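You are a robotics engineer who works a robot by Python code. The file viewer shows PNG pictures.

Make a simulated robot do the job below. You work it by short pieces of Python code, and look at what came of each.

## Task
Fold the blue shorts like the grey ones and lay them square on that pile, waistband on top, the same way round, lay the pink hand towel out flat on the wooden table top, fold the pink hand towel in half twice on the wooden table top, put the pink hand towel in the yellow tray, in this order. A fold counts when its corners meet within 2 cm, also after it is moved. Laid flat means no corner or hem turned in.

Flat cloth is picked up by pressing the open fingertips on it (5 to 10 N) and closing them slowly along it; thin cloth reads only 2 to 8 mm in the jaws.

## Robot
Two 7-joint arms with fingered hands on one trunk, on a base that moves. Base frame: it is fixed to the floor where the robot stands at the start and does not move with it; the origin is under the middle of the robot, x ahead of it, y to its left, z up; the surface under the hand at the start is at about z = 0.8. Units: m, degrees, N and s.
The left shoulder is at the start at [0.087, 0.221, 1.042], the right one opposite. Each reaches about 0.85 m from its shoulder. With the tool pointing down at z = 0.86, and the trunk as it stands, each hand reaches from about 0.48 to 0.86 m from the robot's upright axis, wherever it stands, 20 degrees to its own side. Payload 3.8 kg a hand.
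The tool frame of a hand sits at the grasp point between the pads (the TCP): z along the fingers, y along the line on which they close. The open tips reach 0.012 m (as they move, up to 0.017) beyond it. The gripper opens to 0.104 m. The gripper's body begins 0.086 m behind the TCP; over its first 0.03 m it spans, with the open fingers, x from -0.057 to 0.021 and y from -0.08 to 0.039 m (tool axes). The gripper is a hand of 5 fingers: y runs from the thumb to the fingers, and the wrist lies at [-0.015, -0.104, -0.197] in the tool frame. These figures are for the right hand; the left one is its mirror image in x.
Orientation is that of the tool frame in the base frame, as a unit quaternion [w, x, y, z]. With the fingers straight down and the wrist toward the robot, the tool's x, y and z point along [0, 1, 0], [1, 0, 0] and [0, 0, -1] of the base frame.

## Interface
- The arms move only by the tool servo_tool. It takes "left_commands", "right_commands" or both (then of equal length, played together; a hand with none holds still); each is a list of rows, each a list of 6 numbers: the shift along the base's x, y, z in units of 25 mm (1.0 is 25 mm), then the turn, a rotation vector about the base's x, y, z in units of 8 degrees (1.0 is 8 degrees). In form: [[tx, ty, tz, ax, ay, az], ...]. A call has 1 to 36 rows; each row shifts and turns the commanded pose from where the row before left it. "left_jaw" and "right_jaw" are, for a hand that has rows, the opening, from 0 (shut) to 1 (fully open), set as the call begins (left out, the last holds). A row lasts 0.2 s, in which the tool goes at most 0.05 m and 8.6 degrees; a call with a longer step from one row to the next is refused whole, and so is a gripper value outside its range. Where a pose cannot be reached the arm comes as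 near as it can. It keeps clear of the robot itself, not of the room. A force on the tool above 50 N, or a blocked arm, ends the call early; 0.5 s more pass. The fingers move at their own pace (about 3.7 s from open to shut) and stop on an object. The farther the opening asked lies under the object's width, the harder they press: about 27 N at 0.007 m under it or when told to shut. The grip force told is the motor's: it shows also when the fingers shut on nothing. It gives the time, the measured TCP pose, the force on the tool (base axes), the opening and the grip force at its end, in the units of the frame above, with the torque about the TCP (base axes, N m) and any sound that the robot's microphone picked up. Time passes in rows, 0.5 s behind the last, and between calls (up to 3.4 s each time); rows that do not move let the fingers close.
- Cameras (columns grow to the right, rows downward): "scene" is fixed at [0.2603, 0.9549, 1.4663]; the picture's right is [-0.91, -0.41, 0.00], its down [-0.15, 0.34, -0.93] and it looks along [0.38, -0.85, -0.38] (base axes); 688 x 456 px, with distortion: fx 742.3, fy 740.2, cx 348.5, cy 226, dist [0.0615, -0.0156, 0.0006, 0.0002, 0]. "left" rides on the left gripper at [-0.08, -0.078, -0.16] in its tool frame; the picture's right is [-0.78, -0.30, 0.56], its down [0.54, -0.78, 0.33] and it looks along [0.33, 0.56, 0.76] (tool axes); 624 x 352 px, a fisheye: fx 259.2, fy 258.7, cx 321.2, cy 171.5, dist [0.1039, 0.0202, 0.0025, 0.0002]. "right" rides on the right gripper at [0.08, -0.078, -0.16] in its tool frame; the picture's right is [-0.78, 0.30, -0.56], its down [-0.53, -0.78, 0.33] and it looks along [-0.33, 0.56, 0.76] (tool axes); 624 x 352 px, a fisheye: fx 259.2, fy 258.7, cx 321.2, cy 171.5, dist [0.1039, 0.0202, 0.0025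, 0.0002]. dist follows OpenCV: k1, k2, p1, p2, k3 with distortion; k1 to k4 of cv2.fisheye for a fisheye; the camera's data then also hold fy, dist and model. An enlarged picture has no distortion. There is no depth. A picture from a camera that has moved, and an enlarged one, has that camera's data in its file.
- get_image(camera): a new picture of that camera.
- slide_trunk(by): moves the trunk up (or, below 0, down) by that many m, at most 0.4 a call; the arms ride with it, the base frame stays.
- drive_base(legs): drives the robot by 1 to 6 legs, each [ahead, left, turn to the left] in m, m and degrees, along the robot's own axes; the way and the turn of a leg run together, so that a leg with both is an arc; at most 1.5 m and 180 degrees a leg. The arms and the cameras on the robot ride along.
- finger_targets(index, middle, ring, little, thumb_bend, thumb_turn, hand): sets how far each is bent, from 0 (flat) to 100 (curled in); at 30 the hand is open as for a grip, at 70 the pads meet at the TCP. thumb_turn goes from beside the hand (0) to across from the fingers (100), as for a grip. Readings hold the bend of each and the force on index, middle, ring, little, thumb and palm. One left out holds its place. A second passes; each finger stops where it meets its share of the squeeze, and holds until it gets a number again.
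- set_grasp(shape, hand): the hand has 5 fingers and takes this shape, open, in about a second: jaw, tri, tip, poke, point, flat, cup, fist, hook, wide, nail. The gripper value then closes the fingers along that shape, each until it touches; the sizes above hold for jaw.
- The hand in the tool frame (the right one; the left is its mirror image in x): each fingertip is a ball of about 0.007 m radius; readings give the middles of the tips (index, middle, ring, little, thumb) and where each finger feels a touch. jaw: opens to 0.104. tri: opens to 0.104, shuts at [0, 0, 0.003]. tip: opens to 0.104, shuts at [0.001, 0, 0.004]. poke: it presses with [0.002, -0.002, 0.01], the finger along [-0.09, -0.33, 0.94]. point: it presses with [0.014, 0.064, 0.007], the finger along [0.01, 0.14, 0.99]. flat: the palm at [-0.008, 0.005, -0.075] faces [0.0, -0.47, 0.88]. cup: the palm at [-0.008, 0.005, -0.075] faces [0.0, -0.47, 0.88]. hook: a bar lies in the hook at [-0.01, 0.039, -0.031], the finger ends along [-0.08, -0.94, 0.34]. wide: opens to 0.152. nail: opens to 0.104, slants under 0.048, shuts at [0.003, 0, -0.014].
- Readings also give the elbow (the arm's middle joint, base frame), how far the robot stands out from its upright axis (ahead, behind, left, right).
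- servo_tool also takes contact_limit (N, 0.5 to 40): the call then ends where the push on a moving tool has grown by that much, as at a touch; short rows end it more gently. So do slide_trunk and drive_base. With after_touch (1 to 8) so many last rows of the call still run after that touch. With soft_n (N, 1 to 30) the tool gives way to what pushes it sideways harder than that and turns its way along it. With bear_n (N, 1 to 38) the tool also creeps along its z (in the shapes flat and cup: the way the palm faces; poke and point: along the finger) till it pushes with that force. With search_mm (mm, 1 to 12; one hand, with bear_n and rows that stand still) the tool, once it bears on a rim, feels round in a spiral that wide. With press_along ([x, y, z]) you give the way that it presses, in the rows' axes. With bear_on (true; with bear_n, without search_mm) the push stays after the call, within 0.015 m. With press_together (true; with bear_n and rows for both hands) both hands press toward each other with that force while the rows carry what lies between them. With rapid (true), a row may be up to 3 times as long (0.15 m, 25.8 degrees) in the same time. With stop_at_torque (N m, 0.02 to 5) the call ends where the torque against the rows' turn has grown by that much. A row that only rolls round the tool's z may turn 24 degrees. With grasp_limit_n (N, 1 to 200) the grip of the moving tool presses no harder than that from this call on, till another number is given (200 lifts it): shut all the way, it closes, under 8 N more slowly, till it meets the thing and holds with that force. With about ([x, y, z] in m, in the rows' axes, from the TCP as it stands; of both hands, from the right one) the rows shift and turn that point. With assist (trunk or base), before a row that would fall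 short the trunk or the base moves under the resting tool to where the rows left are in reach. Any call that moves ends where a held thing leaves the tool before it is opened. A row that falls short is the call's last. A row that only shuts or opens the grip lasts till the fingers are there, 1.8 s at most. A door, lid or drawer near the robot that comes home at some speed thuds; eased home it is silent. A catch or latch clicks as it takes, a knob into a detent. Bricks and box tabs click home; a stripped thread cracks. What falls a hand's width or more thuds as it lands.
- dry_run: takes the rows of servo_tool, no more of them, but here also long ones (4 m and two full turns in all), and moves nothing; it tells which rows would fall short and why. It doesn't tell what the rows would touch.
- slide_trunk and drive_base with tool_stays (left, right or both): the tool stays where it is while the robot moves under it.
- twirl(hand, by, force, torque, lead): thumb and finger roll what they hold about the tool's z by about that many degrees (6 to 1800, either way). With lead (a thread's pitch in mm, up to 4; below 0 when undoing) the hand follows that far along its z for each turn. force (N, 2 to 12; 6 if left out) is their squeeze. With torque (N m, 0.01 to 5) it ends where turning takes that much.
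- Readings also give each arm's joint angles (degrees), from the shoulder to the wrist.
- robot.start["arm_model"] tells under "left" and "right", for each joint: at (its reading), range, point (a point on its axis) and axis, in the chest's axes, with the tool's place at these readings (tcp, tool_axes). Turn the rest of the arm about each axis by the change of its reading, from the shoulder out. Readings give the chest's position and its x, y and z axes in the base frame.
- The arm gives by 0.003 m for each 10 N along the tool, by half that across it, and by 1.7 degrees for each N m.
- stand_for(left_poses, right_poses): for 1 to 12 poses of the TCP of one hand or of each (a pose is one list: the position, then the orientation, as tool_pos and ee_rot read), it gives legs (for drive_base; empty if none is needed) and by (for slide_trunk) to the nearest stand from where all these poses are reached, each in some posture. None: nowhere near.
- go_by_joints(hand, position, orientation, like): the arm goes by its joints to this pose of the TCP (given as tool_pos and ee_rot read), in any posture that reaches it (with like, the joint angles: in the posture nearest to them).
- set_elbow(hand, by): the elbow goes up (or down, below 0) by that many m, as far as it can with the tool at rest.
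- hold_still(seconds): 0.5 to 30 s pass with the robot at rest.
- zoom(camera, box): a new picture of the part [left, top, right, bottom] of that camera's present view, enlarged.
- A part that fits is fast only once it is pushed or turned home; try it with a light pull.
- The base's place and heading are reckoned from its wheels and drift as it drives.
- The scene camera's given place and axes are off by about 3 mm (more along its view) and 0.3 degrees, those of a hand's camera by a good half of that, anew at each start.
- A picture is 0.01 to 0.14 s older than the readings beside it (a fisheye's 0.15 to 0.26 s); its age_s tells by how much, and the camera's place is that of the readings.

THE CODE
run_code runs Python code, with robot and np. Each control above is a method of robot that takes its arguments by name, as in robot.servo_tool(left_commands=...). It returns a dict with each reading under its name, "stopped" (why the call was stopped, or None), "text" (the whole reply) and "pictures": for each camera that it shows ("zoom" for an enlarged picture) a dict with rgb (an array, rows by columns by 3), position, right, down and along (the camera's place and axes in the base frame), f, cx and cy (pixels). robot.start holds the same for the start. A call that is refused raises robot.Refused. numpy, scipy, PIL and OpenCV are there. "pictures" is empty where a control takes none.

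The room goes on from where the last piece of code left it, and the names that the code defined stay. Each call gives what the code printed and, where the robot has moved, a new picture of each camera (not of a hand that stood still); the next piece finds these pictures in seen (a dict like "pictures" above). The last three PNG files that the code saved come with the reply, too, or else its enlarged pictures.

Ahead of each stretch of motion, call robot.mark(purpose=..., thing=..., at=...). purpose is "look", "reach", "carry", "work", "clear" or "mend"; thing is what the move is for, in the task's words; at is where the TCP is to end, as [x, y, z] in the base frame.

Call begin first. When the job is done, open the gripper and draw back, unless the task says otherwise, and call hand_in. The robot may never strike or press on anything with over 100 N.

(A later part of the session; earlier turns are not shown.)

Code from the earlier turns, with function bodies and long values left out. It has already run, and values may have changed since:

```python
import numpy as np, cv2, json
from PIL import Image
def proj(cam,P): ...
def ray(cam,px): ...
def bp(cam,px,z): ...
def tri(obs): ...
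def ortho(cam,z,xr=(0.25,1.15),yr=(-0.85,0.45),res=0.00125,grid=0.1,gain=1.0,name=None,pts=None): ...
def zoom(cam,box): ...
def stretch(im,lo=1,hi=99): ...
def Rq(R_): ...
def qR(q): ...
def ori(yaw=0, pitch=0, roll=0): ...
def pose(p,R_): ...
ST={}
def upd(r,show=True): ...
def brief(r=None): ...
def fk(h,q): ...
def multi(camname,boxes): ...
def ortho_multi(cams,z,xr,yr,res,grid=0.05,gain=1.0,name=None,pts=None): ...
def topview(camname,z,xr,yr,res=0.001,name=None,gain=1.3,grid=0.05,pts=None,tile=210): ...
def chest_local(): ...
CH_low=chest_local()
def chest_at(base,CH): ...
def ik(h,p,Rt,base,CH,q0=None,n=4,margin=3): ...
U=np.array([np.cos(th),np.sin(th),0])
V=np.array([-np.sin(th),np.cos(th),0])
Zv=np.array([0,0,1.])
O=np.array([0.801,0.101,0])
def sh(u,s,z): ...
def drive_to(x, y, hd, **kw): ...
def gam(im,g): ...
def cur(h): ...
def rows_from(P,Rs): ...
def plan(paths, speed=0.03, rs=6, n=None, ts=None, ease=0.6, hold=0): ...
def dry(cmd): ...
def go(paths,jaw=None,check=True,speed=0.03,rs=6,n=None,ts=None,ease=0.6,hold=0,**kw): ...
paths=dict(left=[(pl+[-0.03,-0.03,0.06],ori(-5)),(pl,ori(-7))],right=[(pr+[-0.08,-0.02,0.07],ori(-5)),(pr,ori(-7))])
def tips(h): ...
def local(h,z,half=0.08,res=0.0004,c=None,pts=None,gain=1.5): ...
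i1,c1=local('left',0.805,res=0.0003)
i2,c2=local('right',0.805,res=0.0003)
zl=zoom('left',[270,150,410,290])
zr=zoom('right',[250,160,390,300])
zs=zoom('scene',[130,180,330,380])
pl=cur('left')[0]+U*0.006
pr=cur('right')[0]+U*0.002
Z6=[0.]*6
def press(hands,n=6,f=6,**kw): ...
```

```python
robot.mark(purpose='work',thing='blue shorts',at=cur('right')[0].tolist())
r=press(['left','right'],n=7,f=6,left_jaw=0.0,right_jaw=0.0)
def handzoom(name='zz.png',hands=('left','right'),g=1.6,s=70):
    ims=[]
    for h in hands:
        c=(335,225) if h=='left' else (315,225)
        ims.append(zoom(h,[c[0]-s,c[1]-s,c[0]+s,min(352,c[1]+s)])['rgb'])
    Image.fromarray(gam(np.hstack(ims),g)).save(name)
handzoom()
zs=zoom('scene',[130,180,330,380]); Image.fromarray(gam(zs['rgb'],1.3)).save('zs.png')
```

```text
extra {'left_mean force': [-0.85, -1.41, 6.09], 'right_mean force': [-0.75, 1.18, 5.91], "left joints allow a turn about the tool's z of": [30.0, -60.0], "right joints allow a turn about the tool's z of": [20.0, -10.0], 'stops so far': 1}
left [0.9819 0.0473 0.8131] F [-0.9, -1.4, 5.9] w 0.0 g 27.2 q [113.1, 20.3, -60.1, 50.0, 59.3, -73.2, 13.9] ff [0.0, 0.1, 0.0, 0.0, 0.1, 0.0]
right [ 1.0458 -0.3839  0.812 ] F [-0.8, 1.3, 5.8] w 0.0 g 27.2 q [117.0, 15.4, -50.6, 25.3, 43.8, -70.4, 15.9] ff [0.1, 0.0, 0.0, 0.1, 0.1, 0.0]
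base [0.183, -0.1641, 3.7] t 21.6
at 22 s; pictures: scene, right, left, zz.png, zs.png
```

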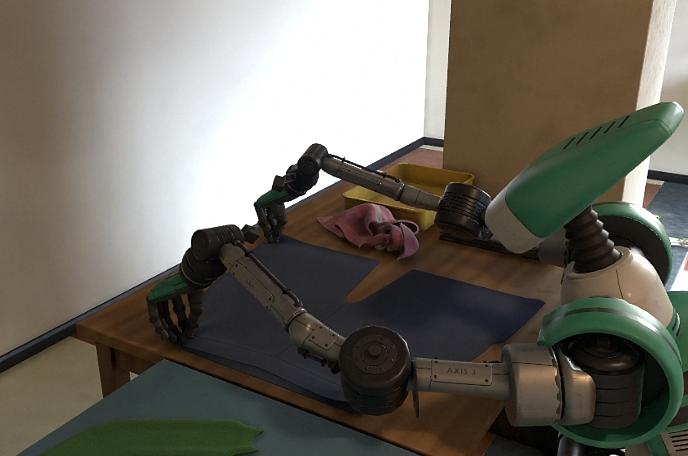

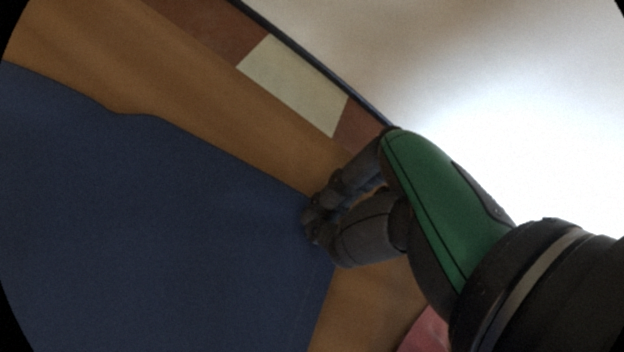

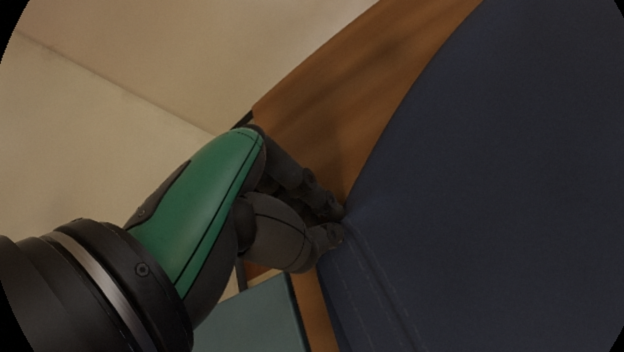

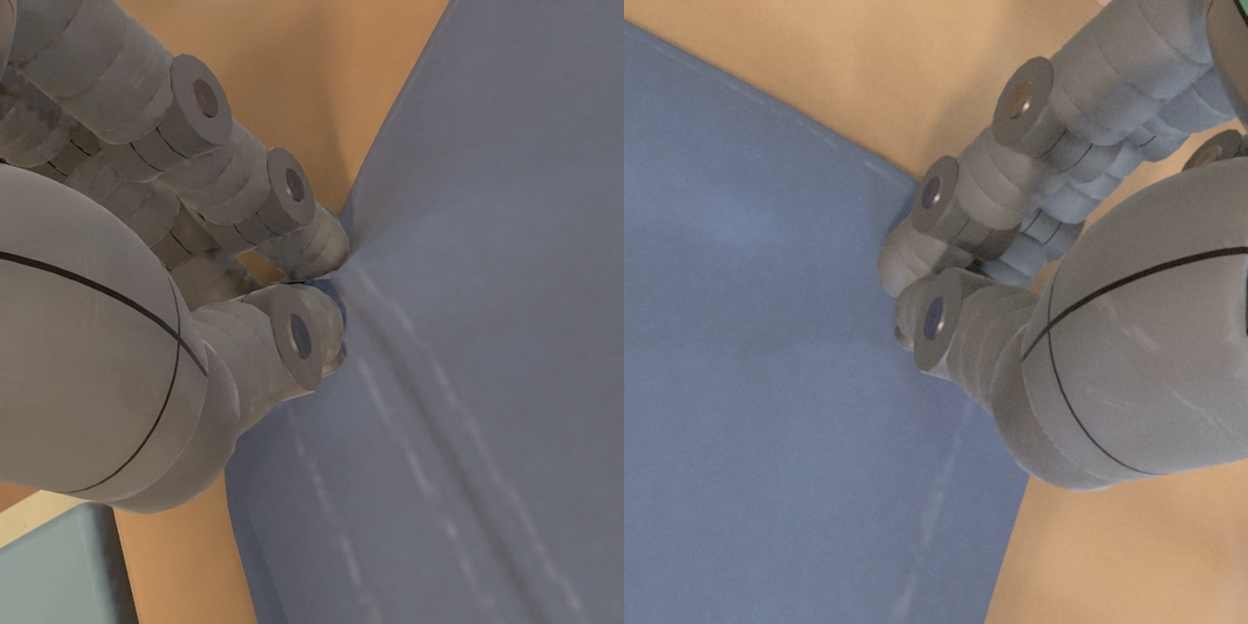

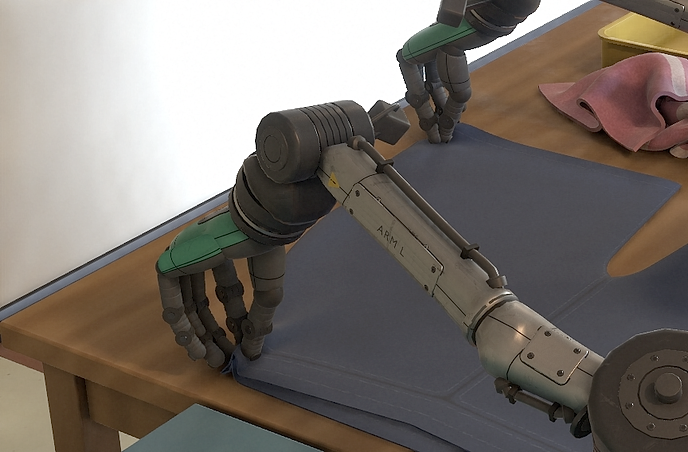

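```python
pl=cur('left')[0]-U*0.012+Zv*0.05; pr=cur('right')[0]-U*0.012+Zv*0.06
robot.mark(purpose='work',thing='blue shorts',at=pr.tolist())
r=go(dict(left=[(pl,None)],right=[(pr,None)]),n=6)
handzoom()
zs=zoom('scene',[130,180,330,380]); Image.fromarray(gam(zs['rgb'],1.3)).save('zs.png')
```

```text
extra {"left joints allow a turn about the tool's z of": [30.0, -60.0], "right joints allow a turn about the tool's z of": [20.0, -10.0], 'stops so far': 1}
left [0.9716 0.0497 0.8571] F [-0.5, -1.6, -0.3] w 0.0 g 27.2 q [116.8, 20.7, -58.3, 50.9, 59.7, -78.3, 13.8] ff [0.0, 0.1, 0.0, 0.1, 0.0, 0.1]
right [ 1.0352 -0.3836  0.8671] F [-0.2, 0.5, -0.2] w 0.0 g 27.3 q [122.3, 15.0, -49.4, 25.0, 43.3, -76.0, 15.1] ff [0.0, 0.0, 0.1, 0.0, 0.0, 0.0]
base [0.183, -0.1641, 3.7] t 24.0
left err [ 0.0016  0.0009 -0.006 ] elbow [0.5771, 0.1641, 0.9299]
right err [ 0.0013 -0.0012 -0.0049] elbow [0.6181, -0.4102, 0.9612]
at 24 s; pictures: scene, right, left, zz.png, zs.png
```

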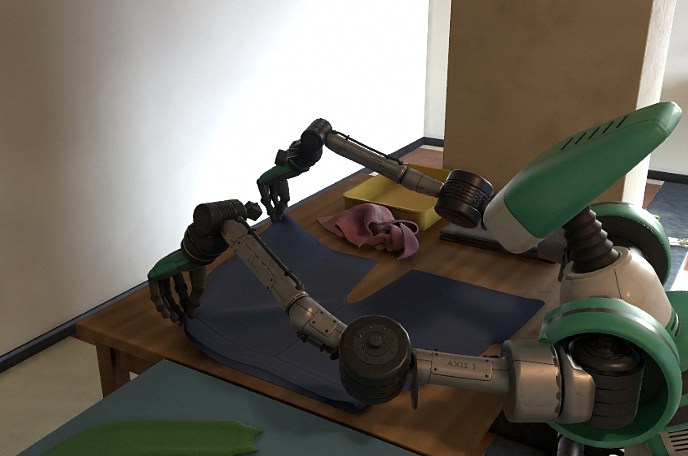

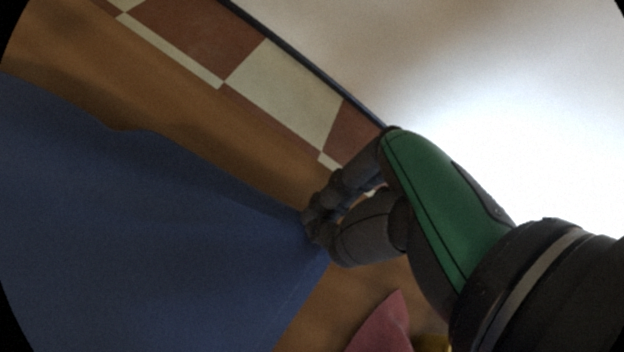

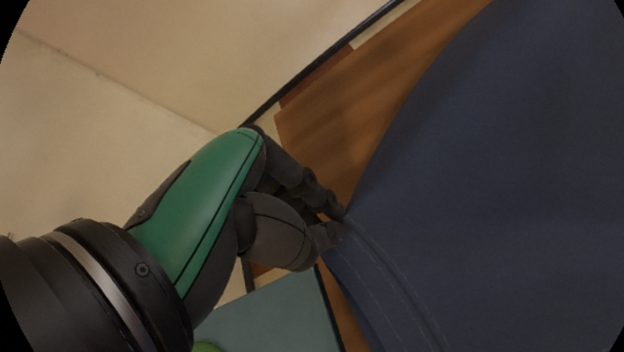

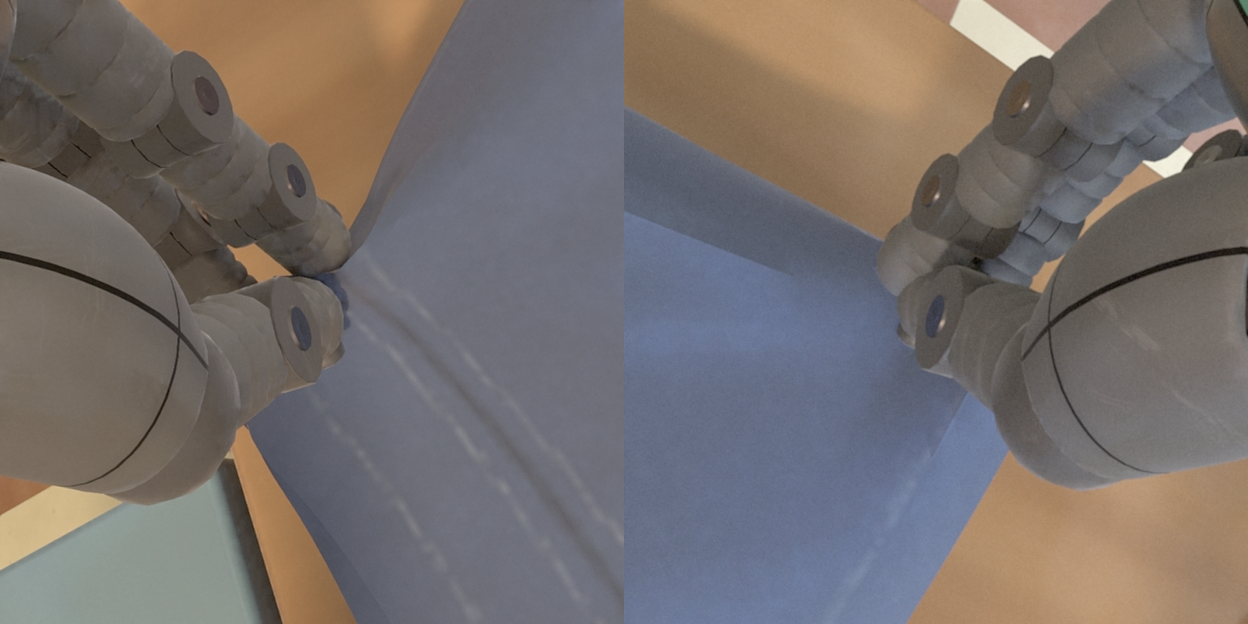

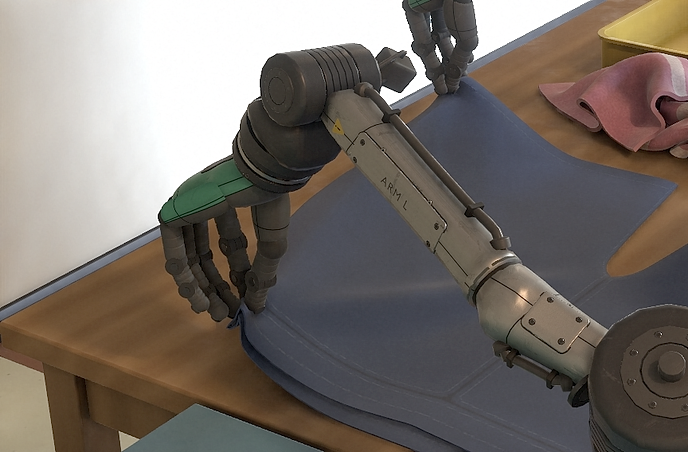

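```python
def us(p): d=np.r_[p[0],p[1],0]-O; return np.round([d@U,-d@V],4)
print(us(cur('left')[0]),us(cur('right')[0]))
TZ=0.801
sl=us(cur('left')[0])[1]; sr=us(cur('right')[0])[1]
paths=dict(left=[(sh(0.145,sl,TZ+0.10),None),(sh(0.115,sl,TZ+0.135),None)],
           right=[(sh(0.225,sr,TZ+0.175),None),(sh(0.115,sr,TZ+0.255),None)])
robot.mark(purpose='work',thing='blue shorts',at=paths['right'][-1][0].tolist())
r=go(paths,speed=0.025)
zs=zoom('scene',[150,100,470,420]); Image.fromarray(gam(zs['rgb'],1.3)).save('zs.png')
handzoom()
```

```text
[0.1756 0.0298] [0.2923 0.4519]
extra {"left joints allow a turn about the tool's z of": [50.0, -80.0], "right joints allow a turn about the tool's z of": [70.0, -80.0], 'stops so far': 1}
left [0.9112 0.0572 0.9362] F [0.1, -1.2, -0.1] w 0.0 g 27.1 q [120.0, 27.8, -54.4, 65.5, 62.1, -90.4, 19.0] ff [0.0, 0.0, 0.0, 0.0, 0.0, 0.0]
right [ 0.8602 -0.3615  1.0561] F [0.1, 0.8, -0.8] w 0.0 g 26.8 q [130.4, 31.0, -46.8, 69.9, 53.5, -113.0, 32.5] ff [0.0, 0.0, 0.1, 0.0, 0.1, 0.0]
base [0.183, -0.1641, 3.7] t 27.6
left err [-0.0002 -0.      0.0002] elbow [0.559, 0.1991, 0.952]
right err [0.0009 0.0001 0.0001] elbow [0.5871, -0.49, 0.9998]
at 28 s; pictures: scene, right, left, zs.png, zz.png
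```

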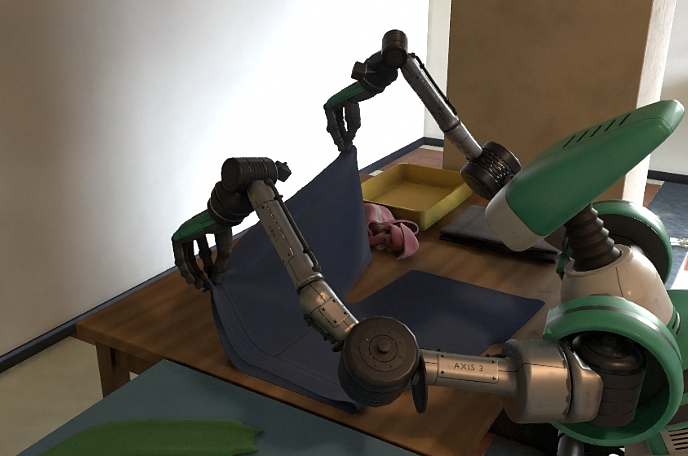

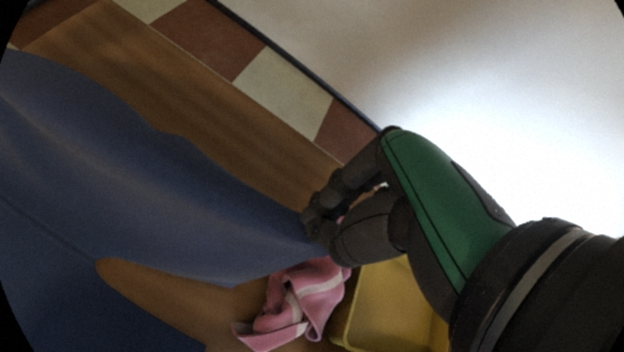

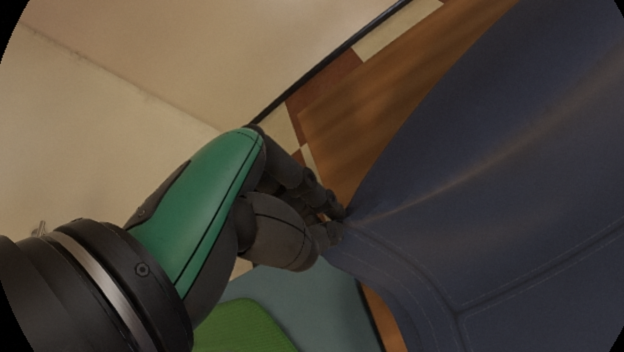

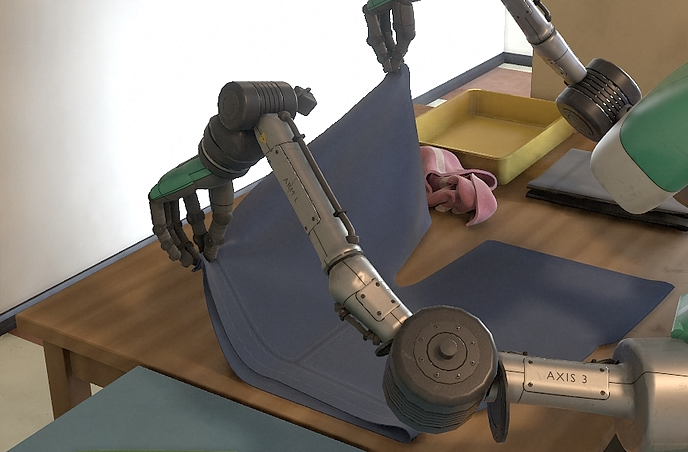

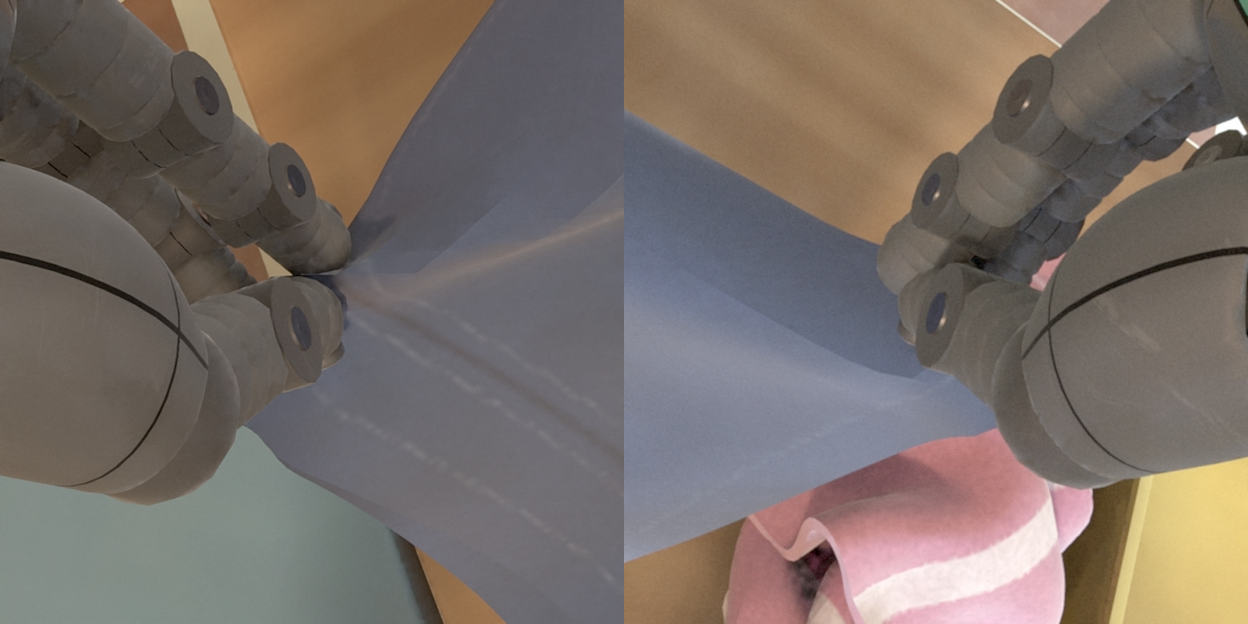

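```python
b0=ST['robot x, y, heading']; nb=(b0[0]-0.24*U[0],b0[1]-0.24*U[1],b0[2])
for pitch in (0,10,20):
    e1=ik('left',sh(-0.185,0.03,0.825),ori(-7,pitch),nb,CH_low,ST['left_joint angles'],n=2); e2=ik('right',sh(-0.295,0.452,0.825),ori(-7,pitch),nb,CH_low,ST['right_joint angles'],n=2)
    print(pitch,round(e1[0],4),e1[1].round(),e1[2].round(3),round(e2[0],4),e2[1].round(),e2[2].round(3))
robot.mark(purpose='work',thing='blue shorts',at=(cur('right')[0]-0.24*U).tolist())
r=drive_to(*nb)
print(us(cur('left')[0]),us(cur('right')[0]))
cs=topview('scene',0.805,(0.38,1.13),(-0.5,0.2),0.0008,'ts.png')
cl=topview('left',0.805,(0.38,1.13),(-0.5,0.2),0.0008,'tl.png')
cr=topview('right',0.805,(0.38,1.13),(-0.5,0.2),0.0008,'tr.png')
```

```text
0 0.0 [103.  45. -55.  96.  62. -85.  31.] [0.274 0.299 0.879] 0.0 [ 101.   68.  -51.  138.   68. -102.   71.] [ 0.238 -0.598  0.898]
10 0.0 [ 99.  51. -54. 105.  57. -76.  36.] [0.249 0.321 0.871] 0.0157 [ 167.   70. -119.  141.   71.  -82.   80.] [ 0.197 -0.605  0.999]
20 0.0 [ 98.  58. -58. 113.  49. -65.  44.] [0.221 0.341 0.873] 0.0403 [ 167.   67. -120.  141.   66.  -82.   84.] [ 0.207 -0.596  1.011]
extra {'stops so far': 1}
left [0.6707 0.0853 0.9363] F [0.1, -1.0, 0.2] w 0.0 g 26.8 q [120.1, 27.8, -54.4, 65.5, 62.2, -90.5, 19.0] ff [0.0, 0.0, 0.0, 0.0, 0.0, 0.1]
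right [ 0.6183 -0.333   1.0551] F [0.2, 0.9, -0.6] w 0.0 g 27.0 q [130.3, 31.1, -46.8, 70.2, 53.6, -113.1, 32.7] ff [0.1, 0.0, 0.1, 0.1, 0.1, 0.0]
base [-0.0632, -0.1386, 4.0] t 30.2
[-0.1274  0.0317] [-0.1277  0.4533]
at 31 s; pictures: scene, right, left, ts.png, tl.png, tr.png
```

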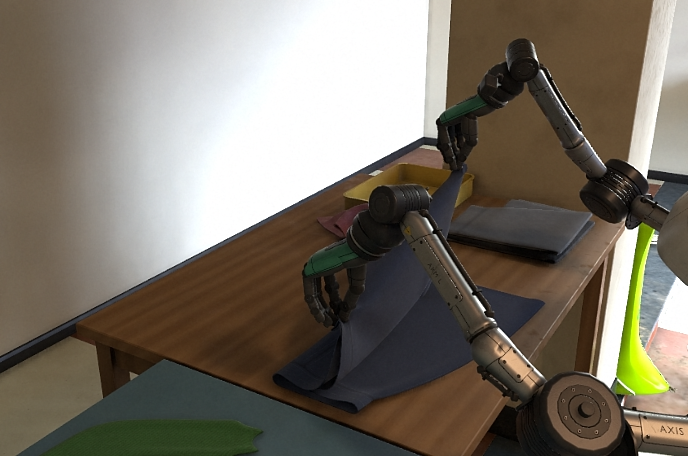

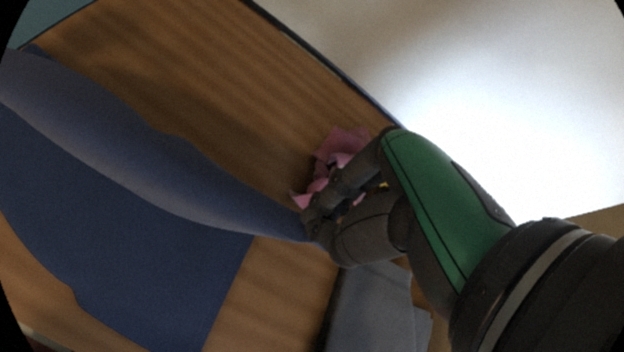

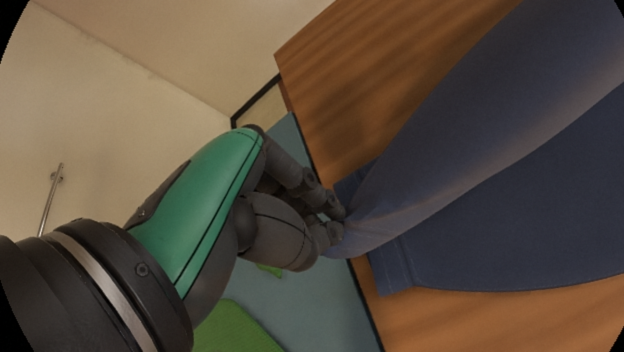

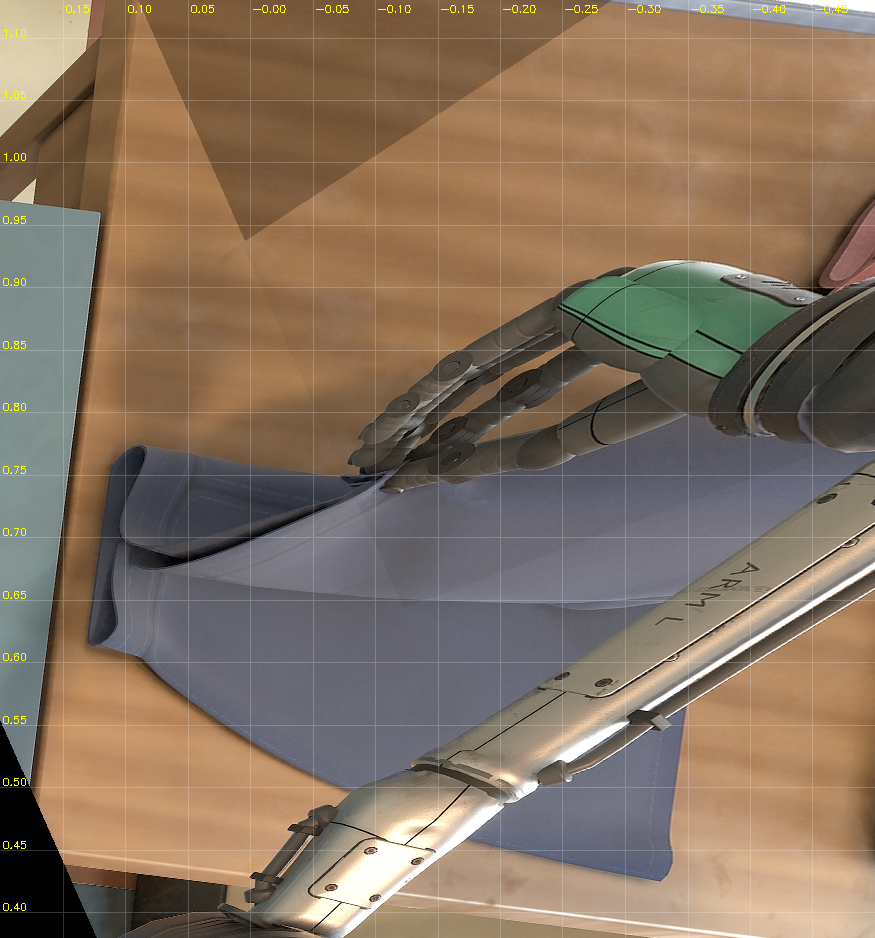

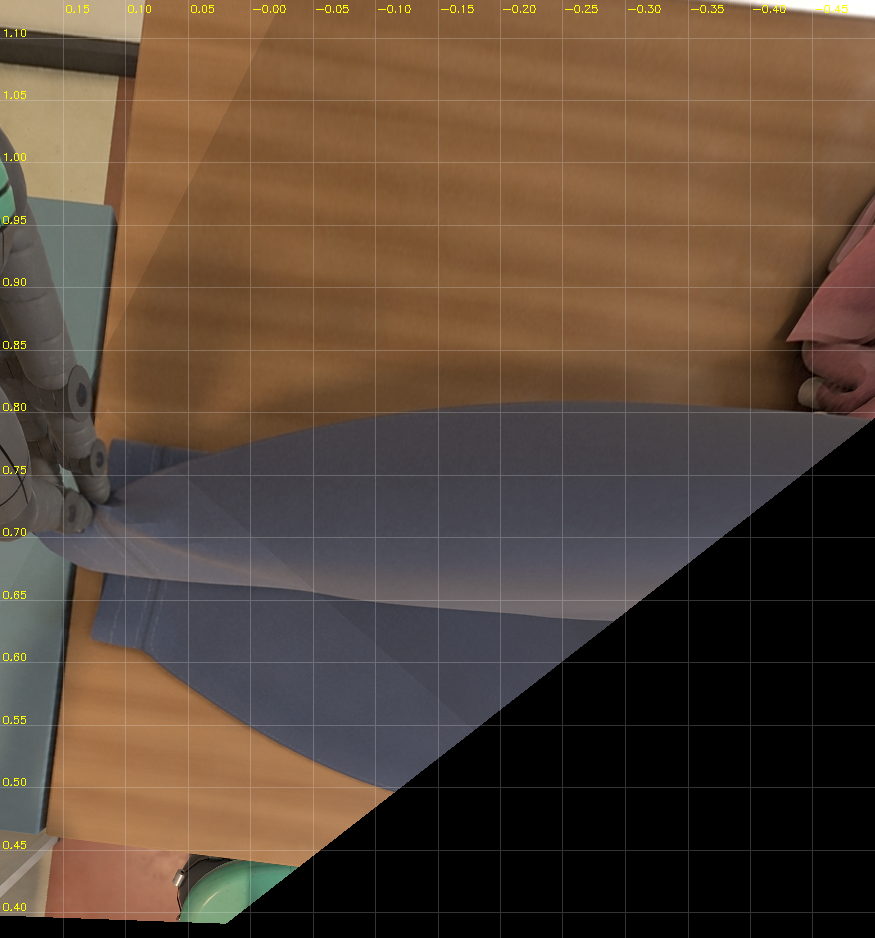

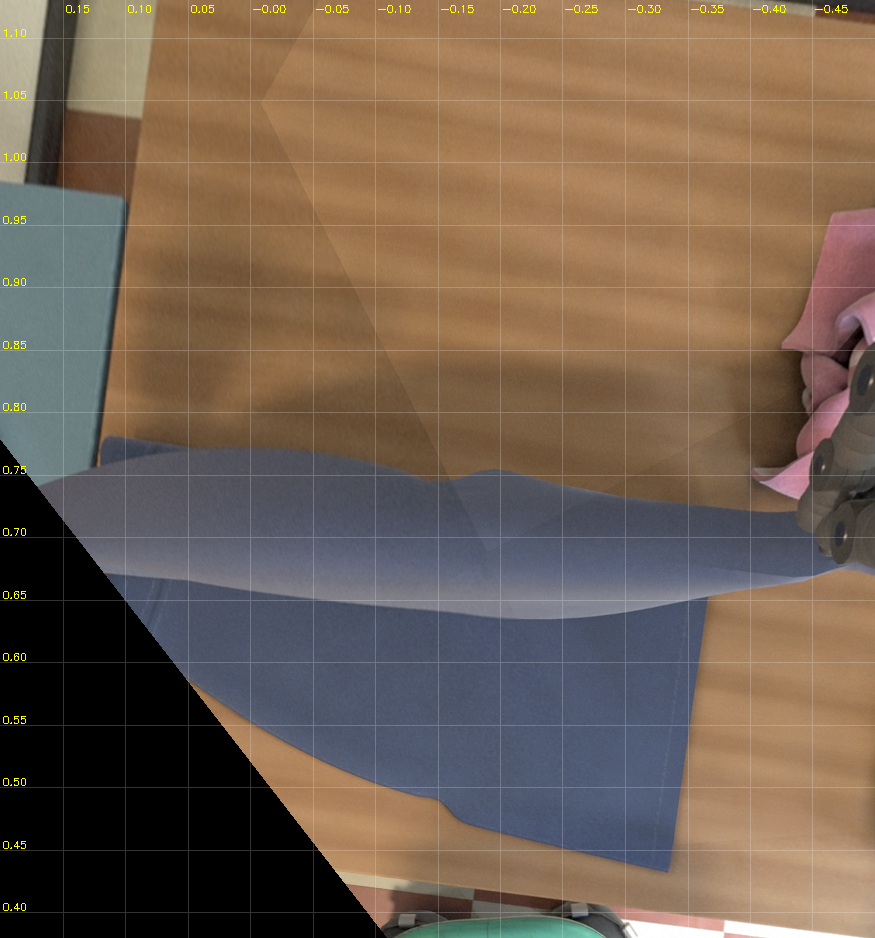

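```python
paths=dict(left=[(sh(-0.045,sl,TZ+0.215),ori(-7,20)),(sh(0.035,sl,TZ+0.18),ori(-7,32))],
           right=[(sh(-0.05,sr,TZ+0.325),ori(-7,20)),(sh(0.045,sr,TZ+0.285),ori(-7,32))])
cmd=plan(paths,speed=0.02); print(len(cmd['left_commands'])); dry(cmd)
```

```text
13
DRY every row is in reach
left fingertips at the last pose, as now bent (base frame): [[0.836, 0.06, 0.979], [0.835, 0.08, 0.977], [0.834, 0.094, 0.98], [0.832, 0.109, 0.992], [0.824, 0.068, 0.974]]
right fingertips at the last pose, as now bent (base frame): [[0.791, -0.347, 1.084], [0.791, -0.364, 1.085], [0.786, -0.38, 1.085], [0.779, -0.395, 1.097], [0.784, -0.354, 1.082]]
at 31 s; pictures: scene
```

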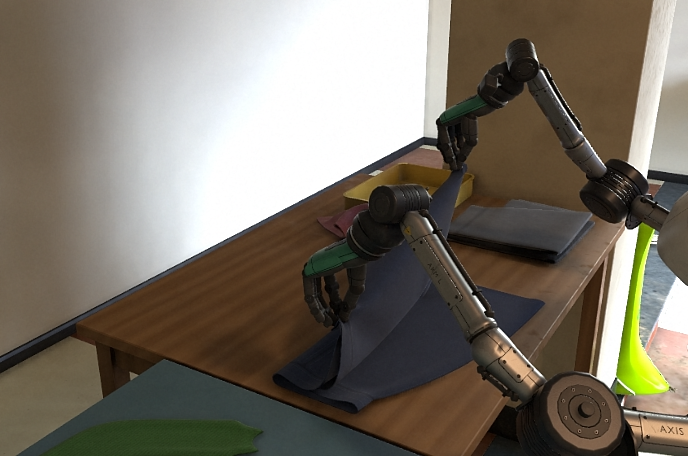

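```python
robot.mark(purpose='mend',thing='blue shorts',at=paths['right'][-1][0].tolist())
r=go(paths,speed=0.02)
def three(z=0.805,xr=(0.38,0.98),yr=(-0.5,0.2),res=0.001,names=('scene','left','right'),pts=None):
    out={}
    for n in names: out[n]=topview(n,z,xr,yr,res,'t_%s.png'%n,pts=pts)
    return out
T=three(pts=[sh(0,0,0),sh(0,0.29,0),sh(0,0.48,0)])
```

```text
extra {"left joints allow a turn about the tool's z of": [10.0, -40.0], "right joints allow a turn about the tool's z of": [50.0, -40.0], 'stops so far': 1}
left [0.8319 0.0671 0.9813] F [-0.3, -0.9, -0.2] w 0.0 g 27.1 q [121.3, 12.4, -51.4, 35.9, 49.9, -47.5, 8.5] ff [0.1, 0.0, 0.0, 0.0, 0.1, 0.0]
right [ 0.7897 -0.3531  1.0864] F [-0.7, 0.5, -0.4] w 0.0 g 27.0 q [127.8, 26.3, -51.4, 53.9, 35.5, -69.6, 27.4] ff [0.0, 0.1, 0.0, 0.0, 0.1, 0.0]
base [-0.0632, -0.1387, 4.0] t 34.3
left err [-0.0001 -0.      0.0003] elbow [0.343, 0.1541, 0.962]
right err [-0.0001 -0.0001  0.0004] elbow [0.3571, -0.4369, 0.9909]
at 35 s; pictures: scene, right, left, t_scene.png, t_left.png, t_right.png
```

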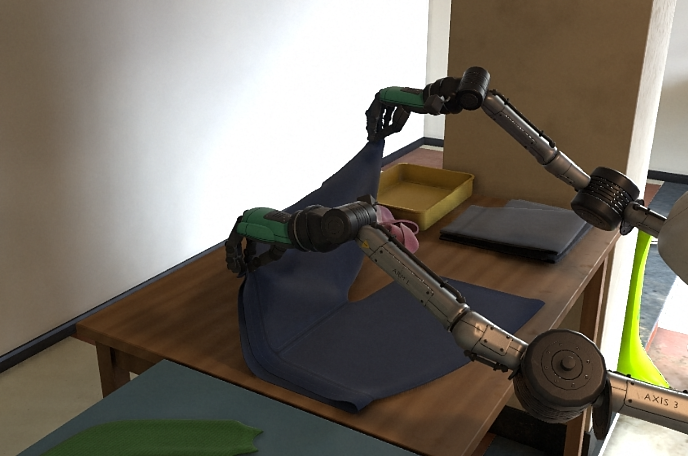

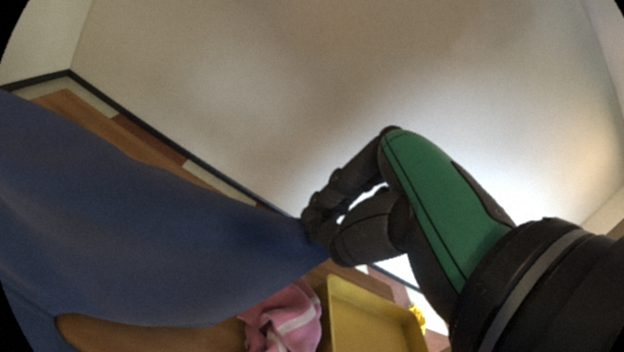

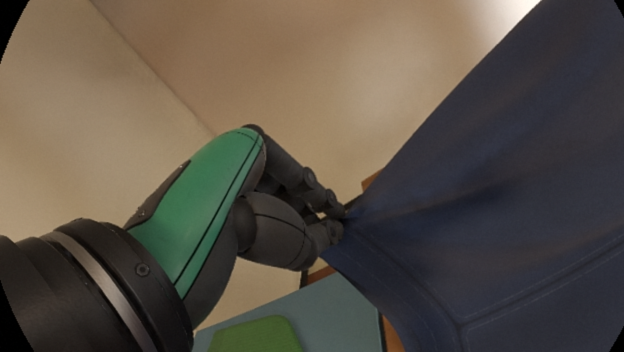

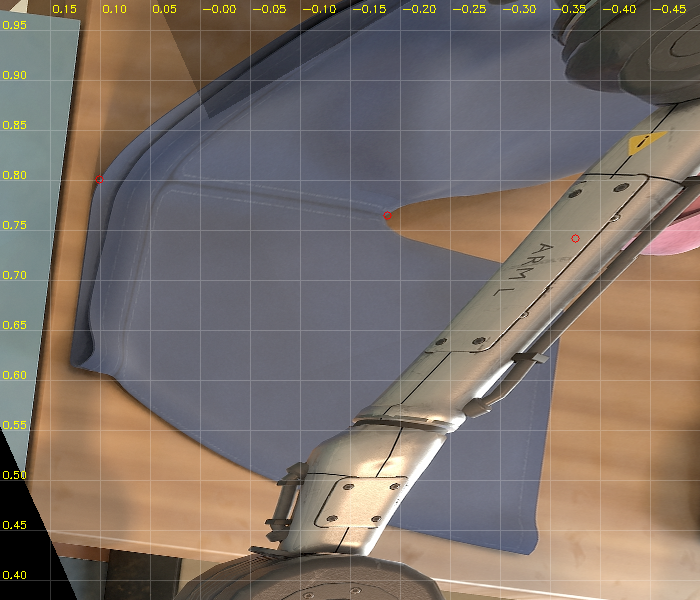

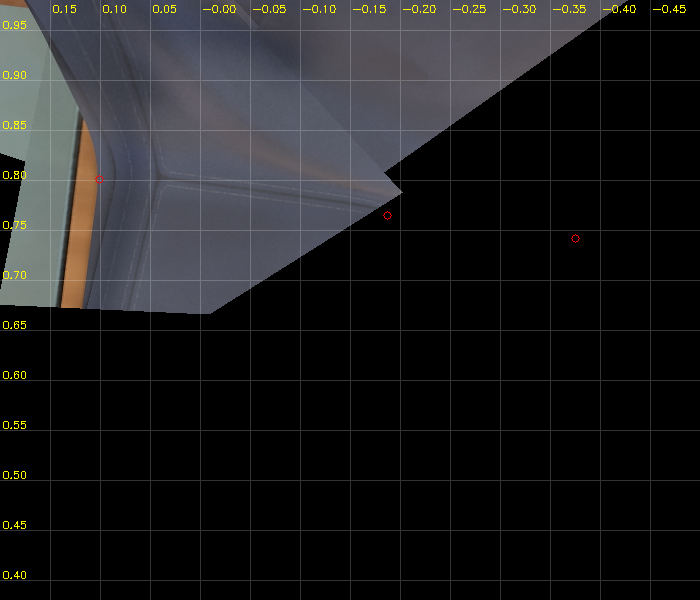

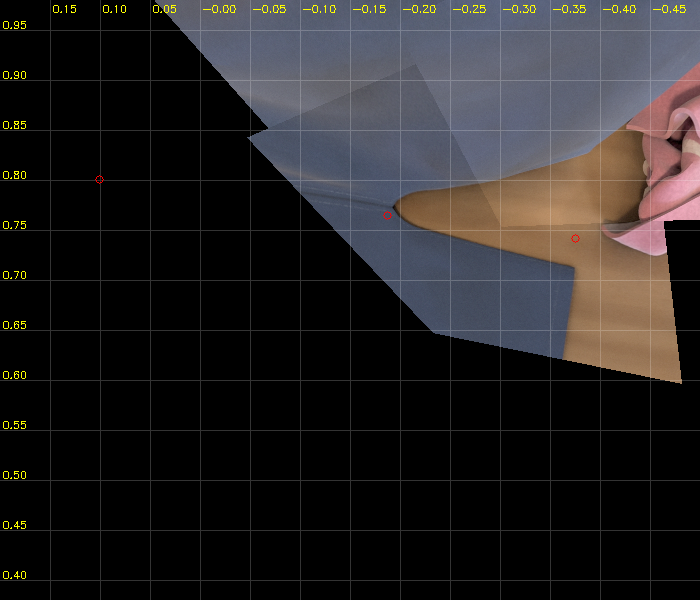

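```python
paths=dict(left=[(sh(-0.095,sl,TZ+0.055),ori(-7,20)),(sh(-0.135,sl,TZ+0.033),ori(-7,15))],
           right=[(sh(-0.175,sr,TZ+0.07),ori(-7,15)),(sh(-0.24,sr,TZ+0.035),ori(-7,8))])
cmd=plan(paths,speed=0.022); print(len(cmd['left_commands'])); d=dry(cmd)
if 'every row is in reach' in d['text']:
    robot.mark(purpose='work',thing='blue shorts',at=paths['right'][-1][0].tolist())
    r=go(paths,speed=0.022)
    T=three(z=0.808,pts=[sh(0,0,0),sh(0,0.29,0),sh(0,0.48,0)])
```

```text
21
DRY every row is in reach
left fingertips at the last pose, as now bent (base frame): [[0.666, 0.081, 0.83], [0.665, 0.101, 0.829], [0.666, 0.115, 0.833], [0.667, 0.13, 0.846], [0.655, 0.089, 0.829]]
right fingertips at the last pose, as now bent (base frame): [[0.507, -0.312, 0.833], [0.507, -0.328, 0.833], [0.503, -0.345, 0.835], [0.501, -0.361, 0.848], [0.501, -0.318, 0.834]]
extra {"left joints allow a turn about the tool's z of": [100.0, -130.0], "right joints allow a turn about the tool's z of": [120.0, -230.0], 'stops so far': 1}
left [0.6633 0.0876 0.8335] F [-0.2, -1.0, 0.1] w 0.0 g 26.9 q [100.1, 44.5, -54.8, 95.0, 51.7, -70.1, 33.1] ff [0.1, 0.0, 0.0, 0.0, 0.1, 0.0]
right [ 0.5058 -0.3175  0.8363] F [0.8, 0.6, 0.0] w 0.0 g 27.1 q [95.2, 64.1, -46.7, 132.6, 55.7, -98.5, 64.9] ff [0.0, 0.1, 0.1, 0.0, 0.0, 0.0]
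base [-0.0632, -0.1386, 4.0] t 41.4
left err [-0.0001 -0.0005 -0.0005] elbow [0.2679, 0.297, 0.8689]
right err [-0.0012  0.0003  0.0003] elbow [0.2489, -0.5891, 0.8809]
at 41 s; pictures: scene, right, left, t_scene.png, t_left.png, t_right.png
```

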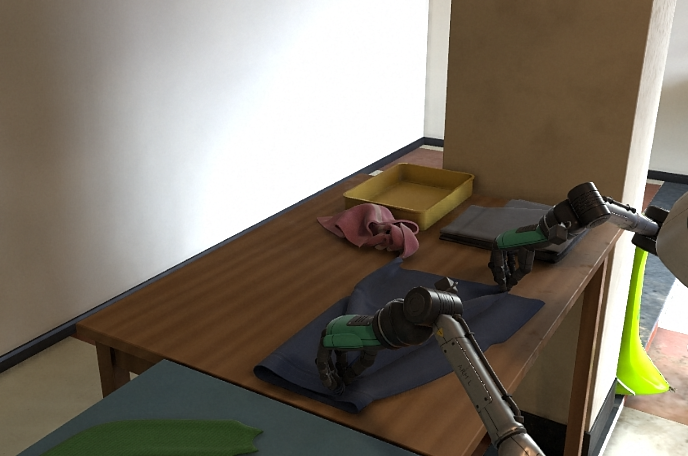

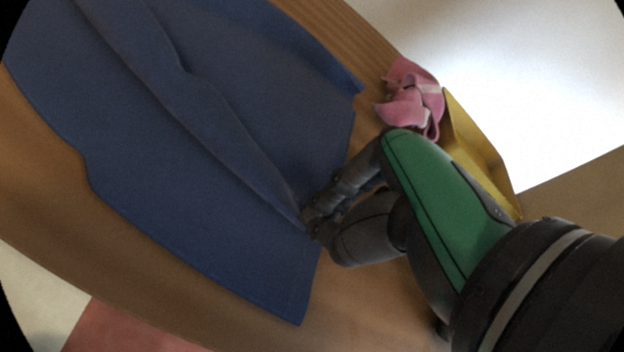

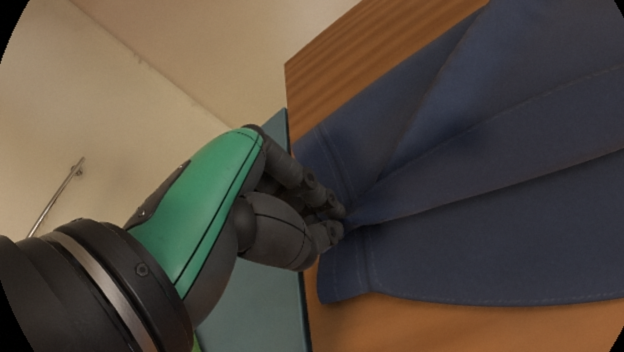

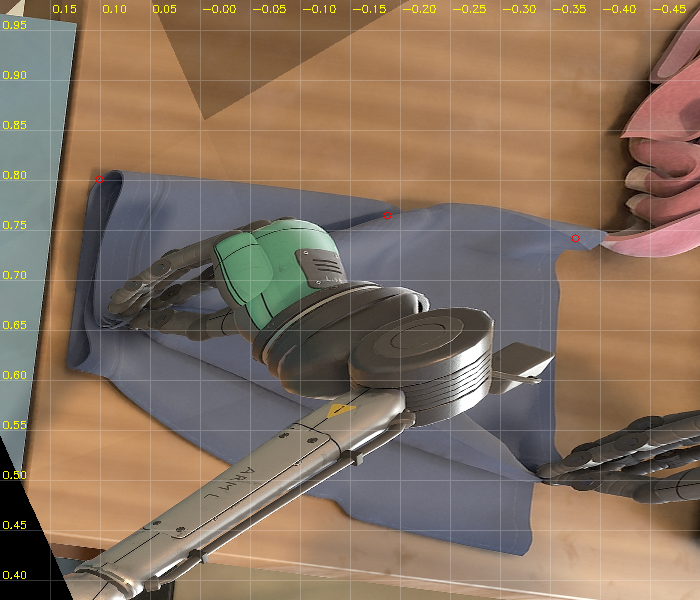

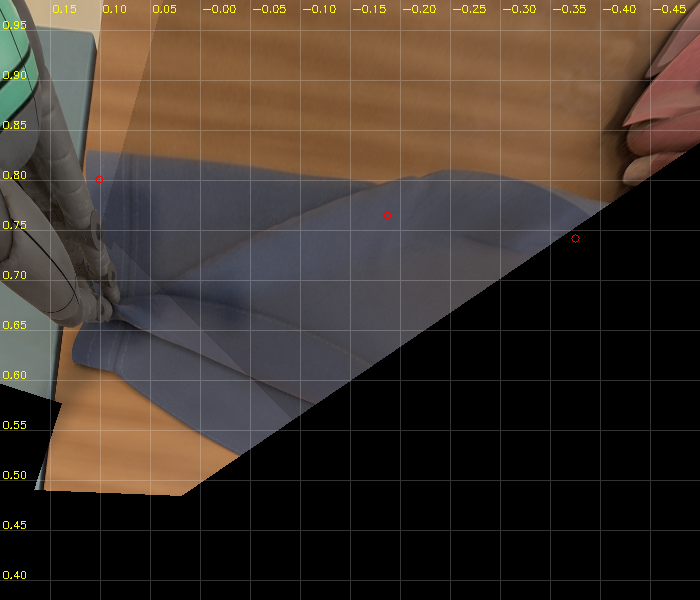

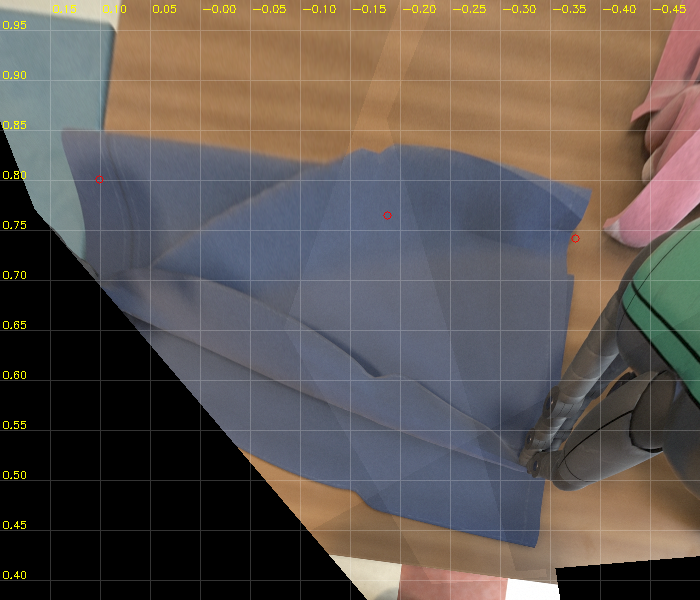

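```python
paths=dict(left=[(sh(-0.175,sl-0.002,TZ+0.03),ori(-7,10))],right=[(sh(-0.288,sr-0.002,TZ+0.03),ori(-7,0))])
robot.mark(purpose='work',thing='blue shorts',at=paths['right'][-1][0].tolist())
r=go(paths,speed=0.012)
handzoom(s=90)
zs=zoom('scene',[240,240,560,430]); Image.fromarray(gam(zs['rgb'],1.5)).save('zs.png')
cs=topview('scene',0.808,(0.38,0.98),(-0.5,0.2),0.001,'t_scene.png',pts=[sh(0,0,0),sh(0,0.29,0),sh(0,0.48,0)])
```

```text
extra {"left joints allow a turn about the tool's z of": [120.0, -140.0], "right joints allow a turn about the tool's z of": [120.0, -230.0], 'stops so far': 1}
left [0.6236 0.0948 0.8323] F [0.2, -1.5, -0.2] w 0.0 g 26.5 q [99.6, 48.4, -53.2, 101.1, 56.0, -76.3, 34.0] ff [0.0, 0.0, 0.0, 0.0, 0.0, 0.0]
right [ 0.4599 -0.3104  0.8311] F [1.2, 0.8, 0.1] w 0.0 g 27.2 q [95.6, 63.7, -44.3, 135.6, 65.2, -105.5, 68.1] ff [0.1, 0.1, 0.0, 0.0, 0.0, 0.0]
base [-0.0632, -0.1386, 4.0] t 42.9
left err [-0.0003 -0.0002  0.0013] elbow [0.2539, 0.311, 0.8711]
right err [ 0.0003 -0.0005  0.0001] elbow [0.25, -0.5879, 0.883]
at 43 s; pictures: scene, right, left, zz.png, zs.png, t_scene.png
```

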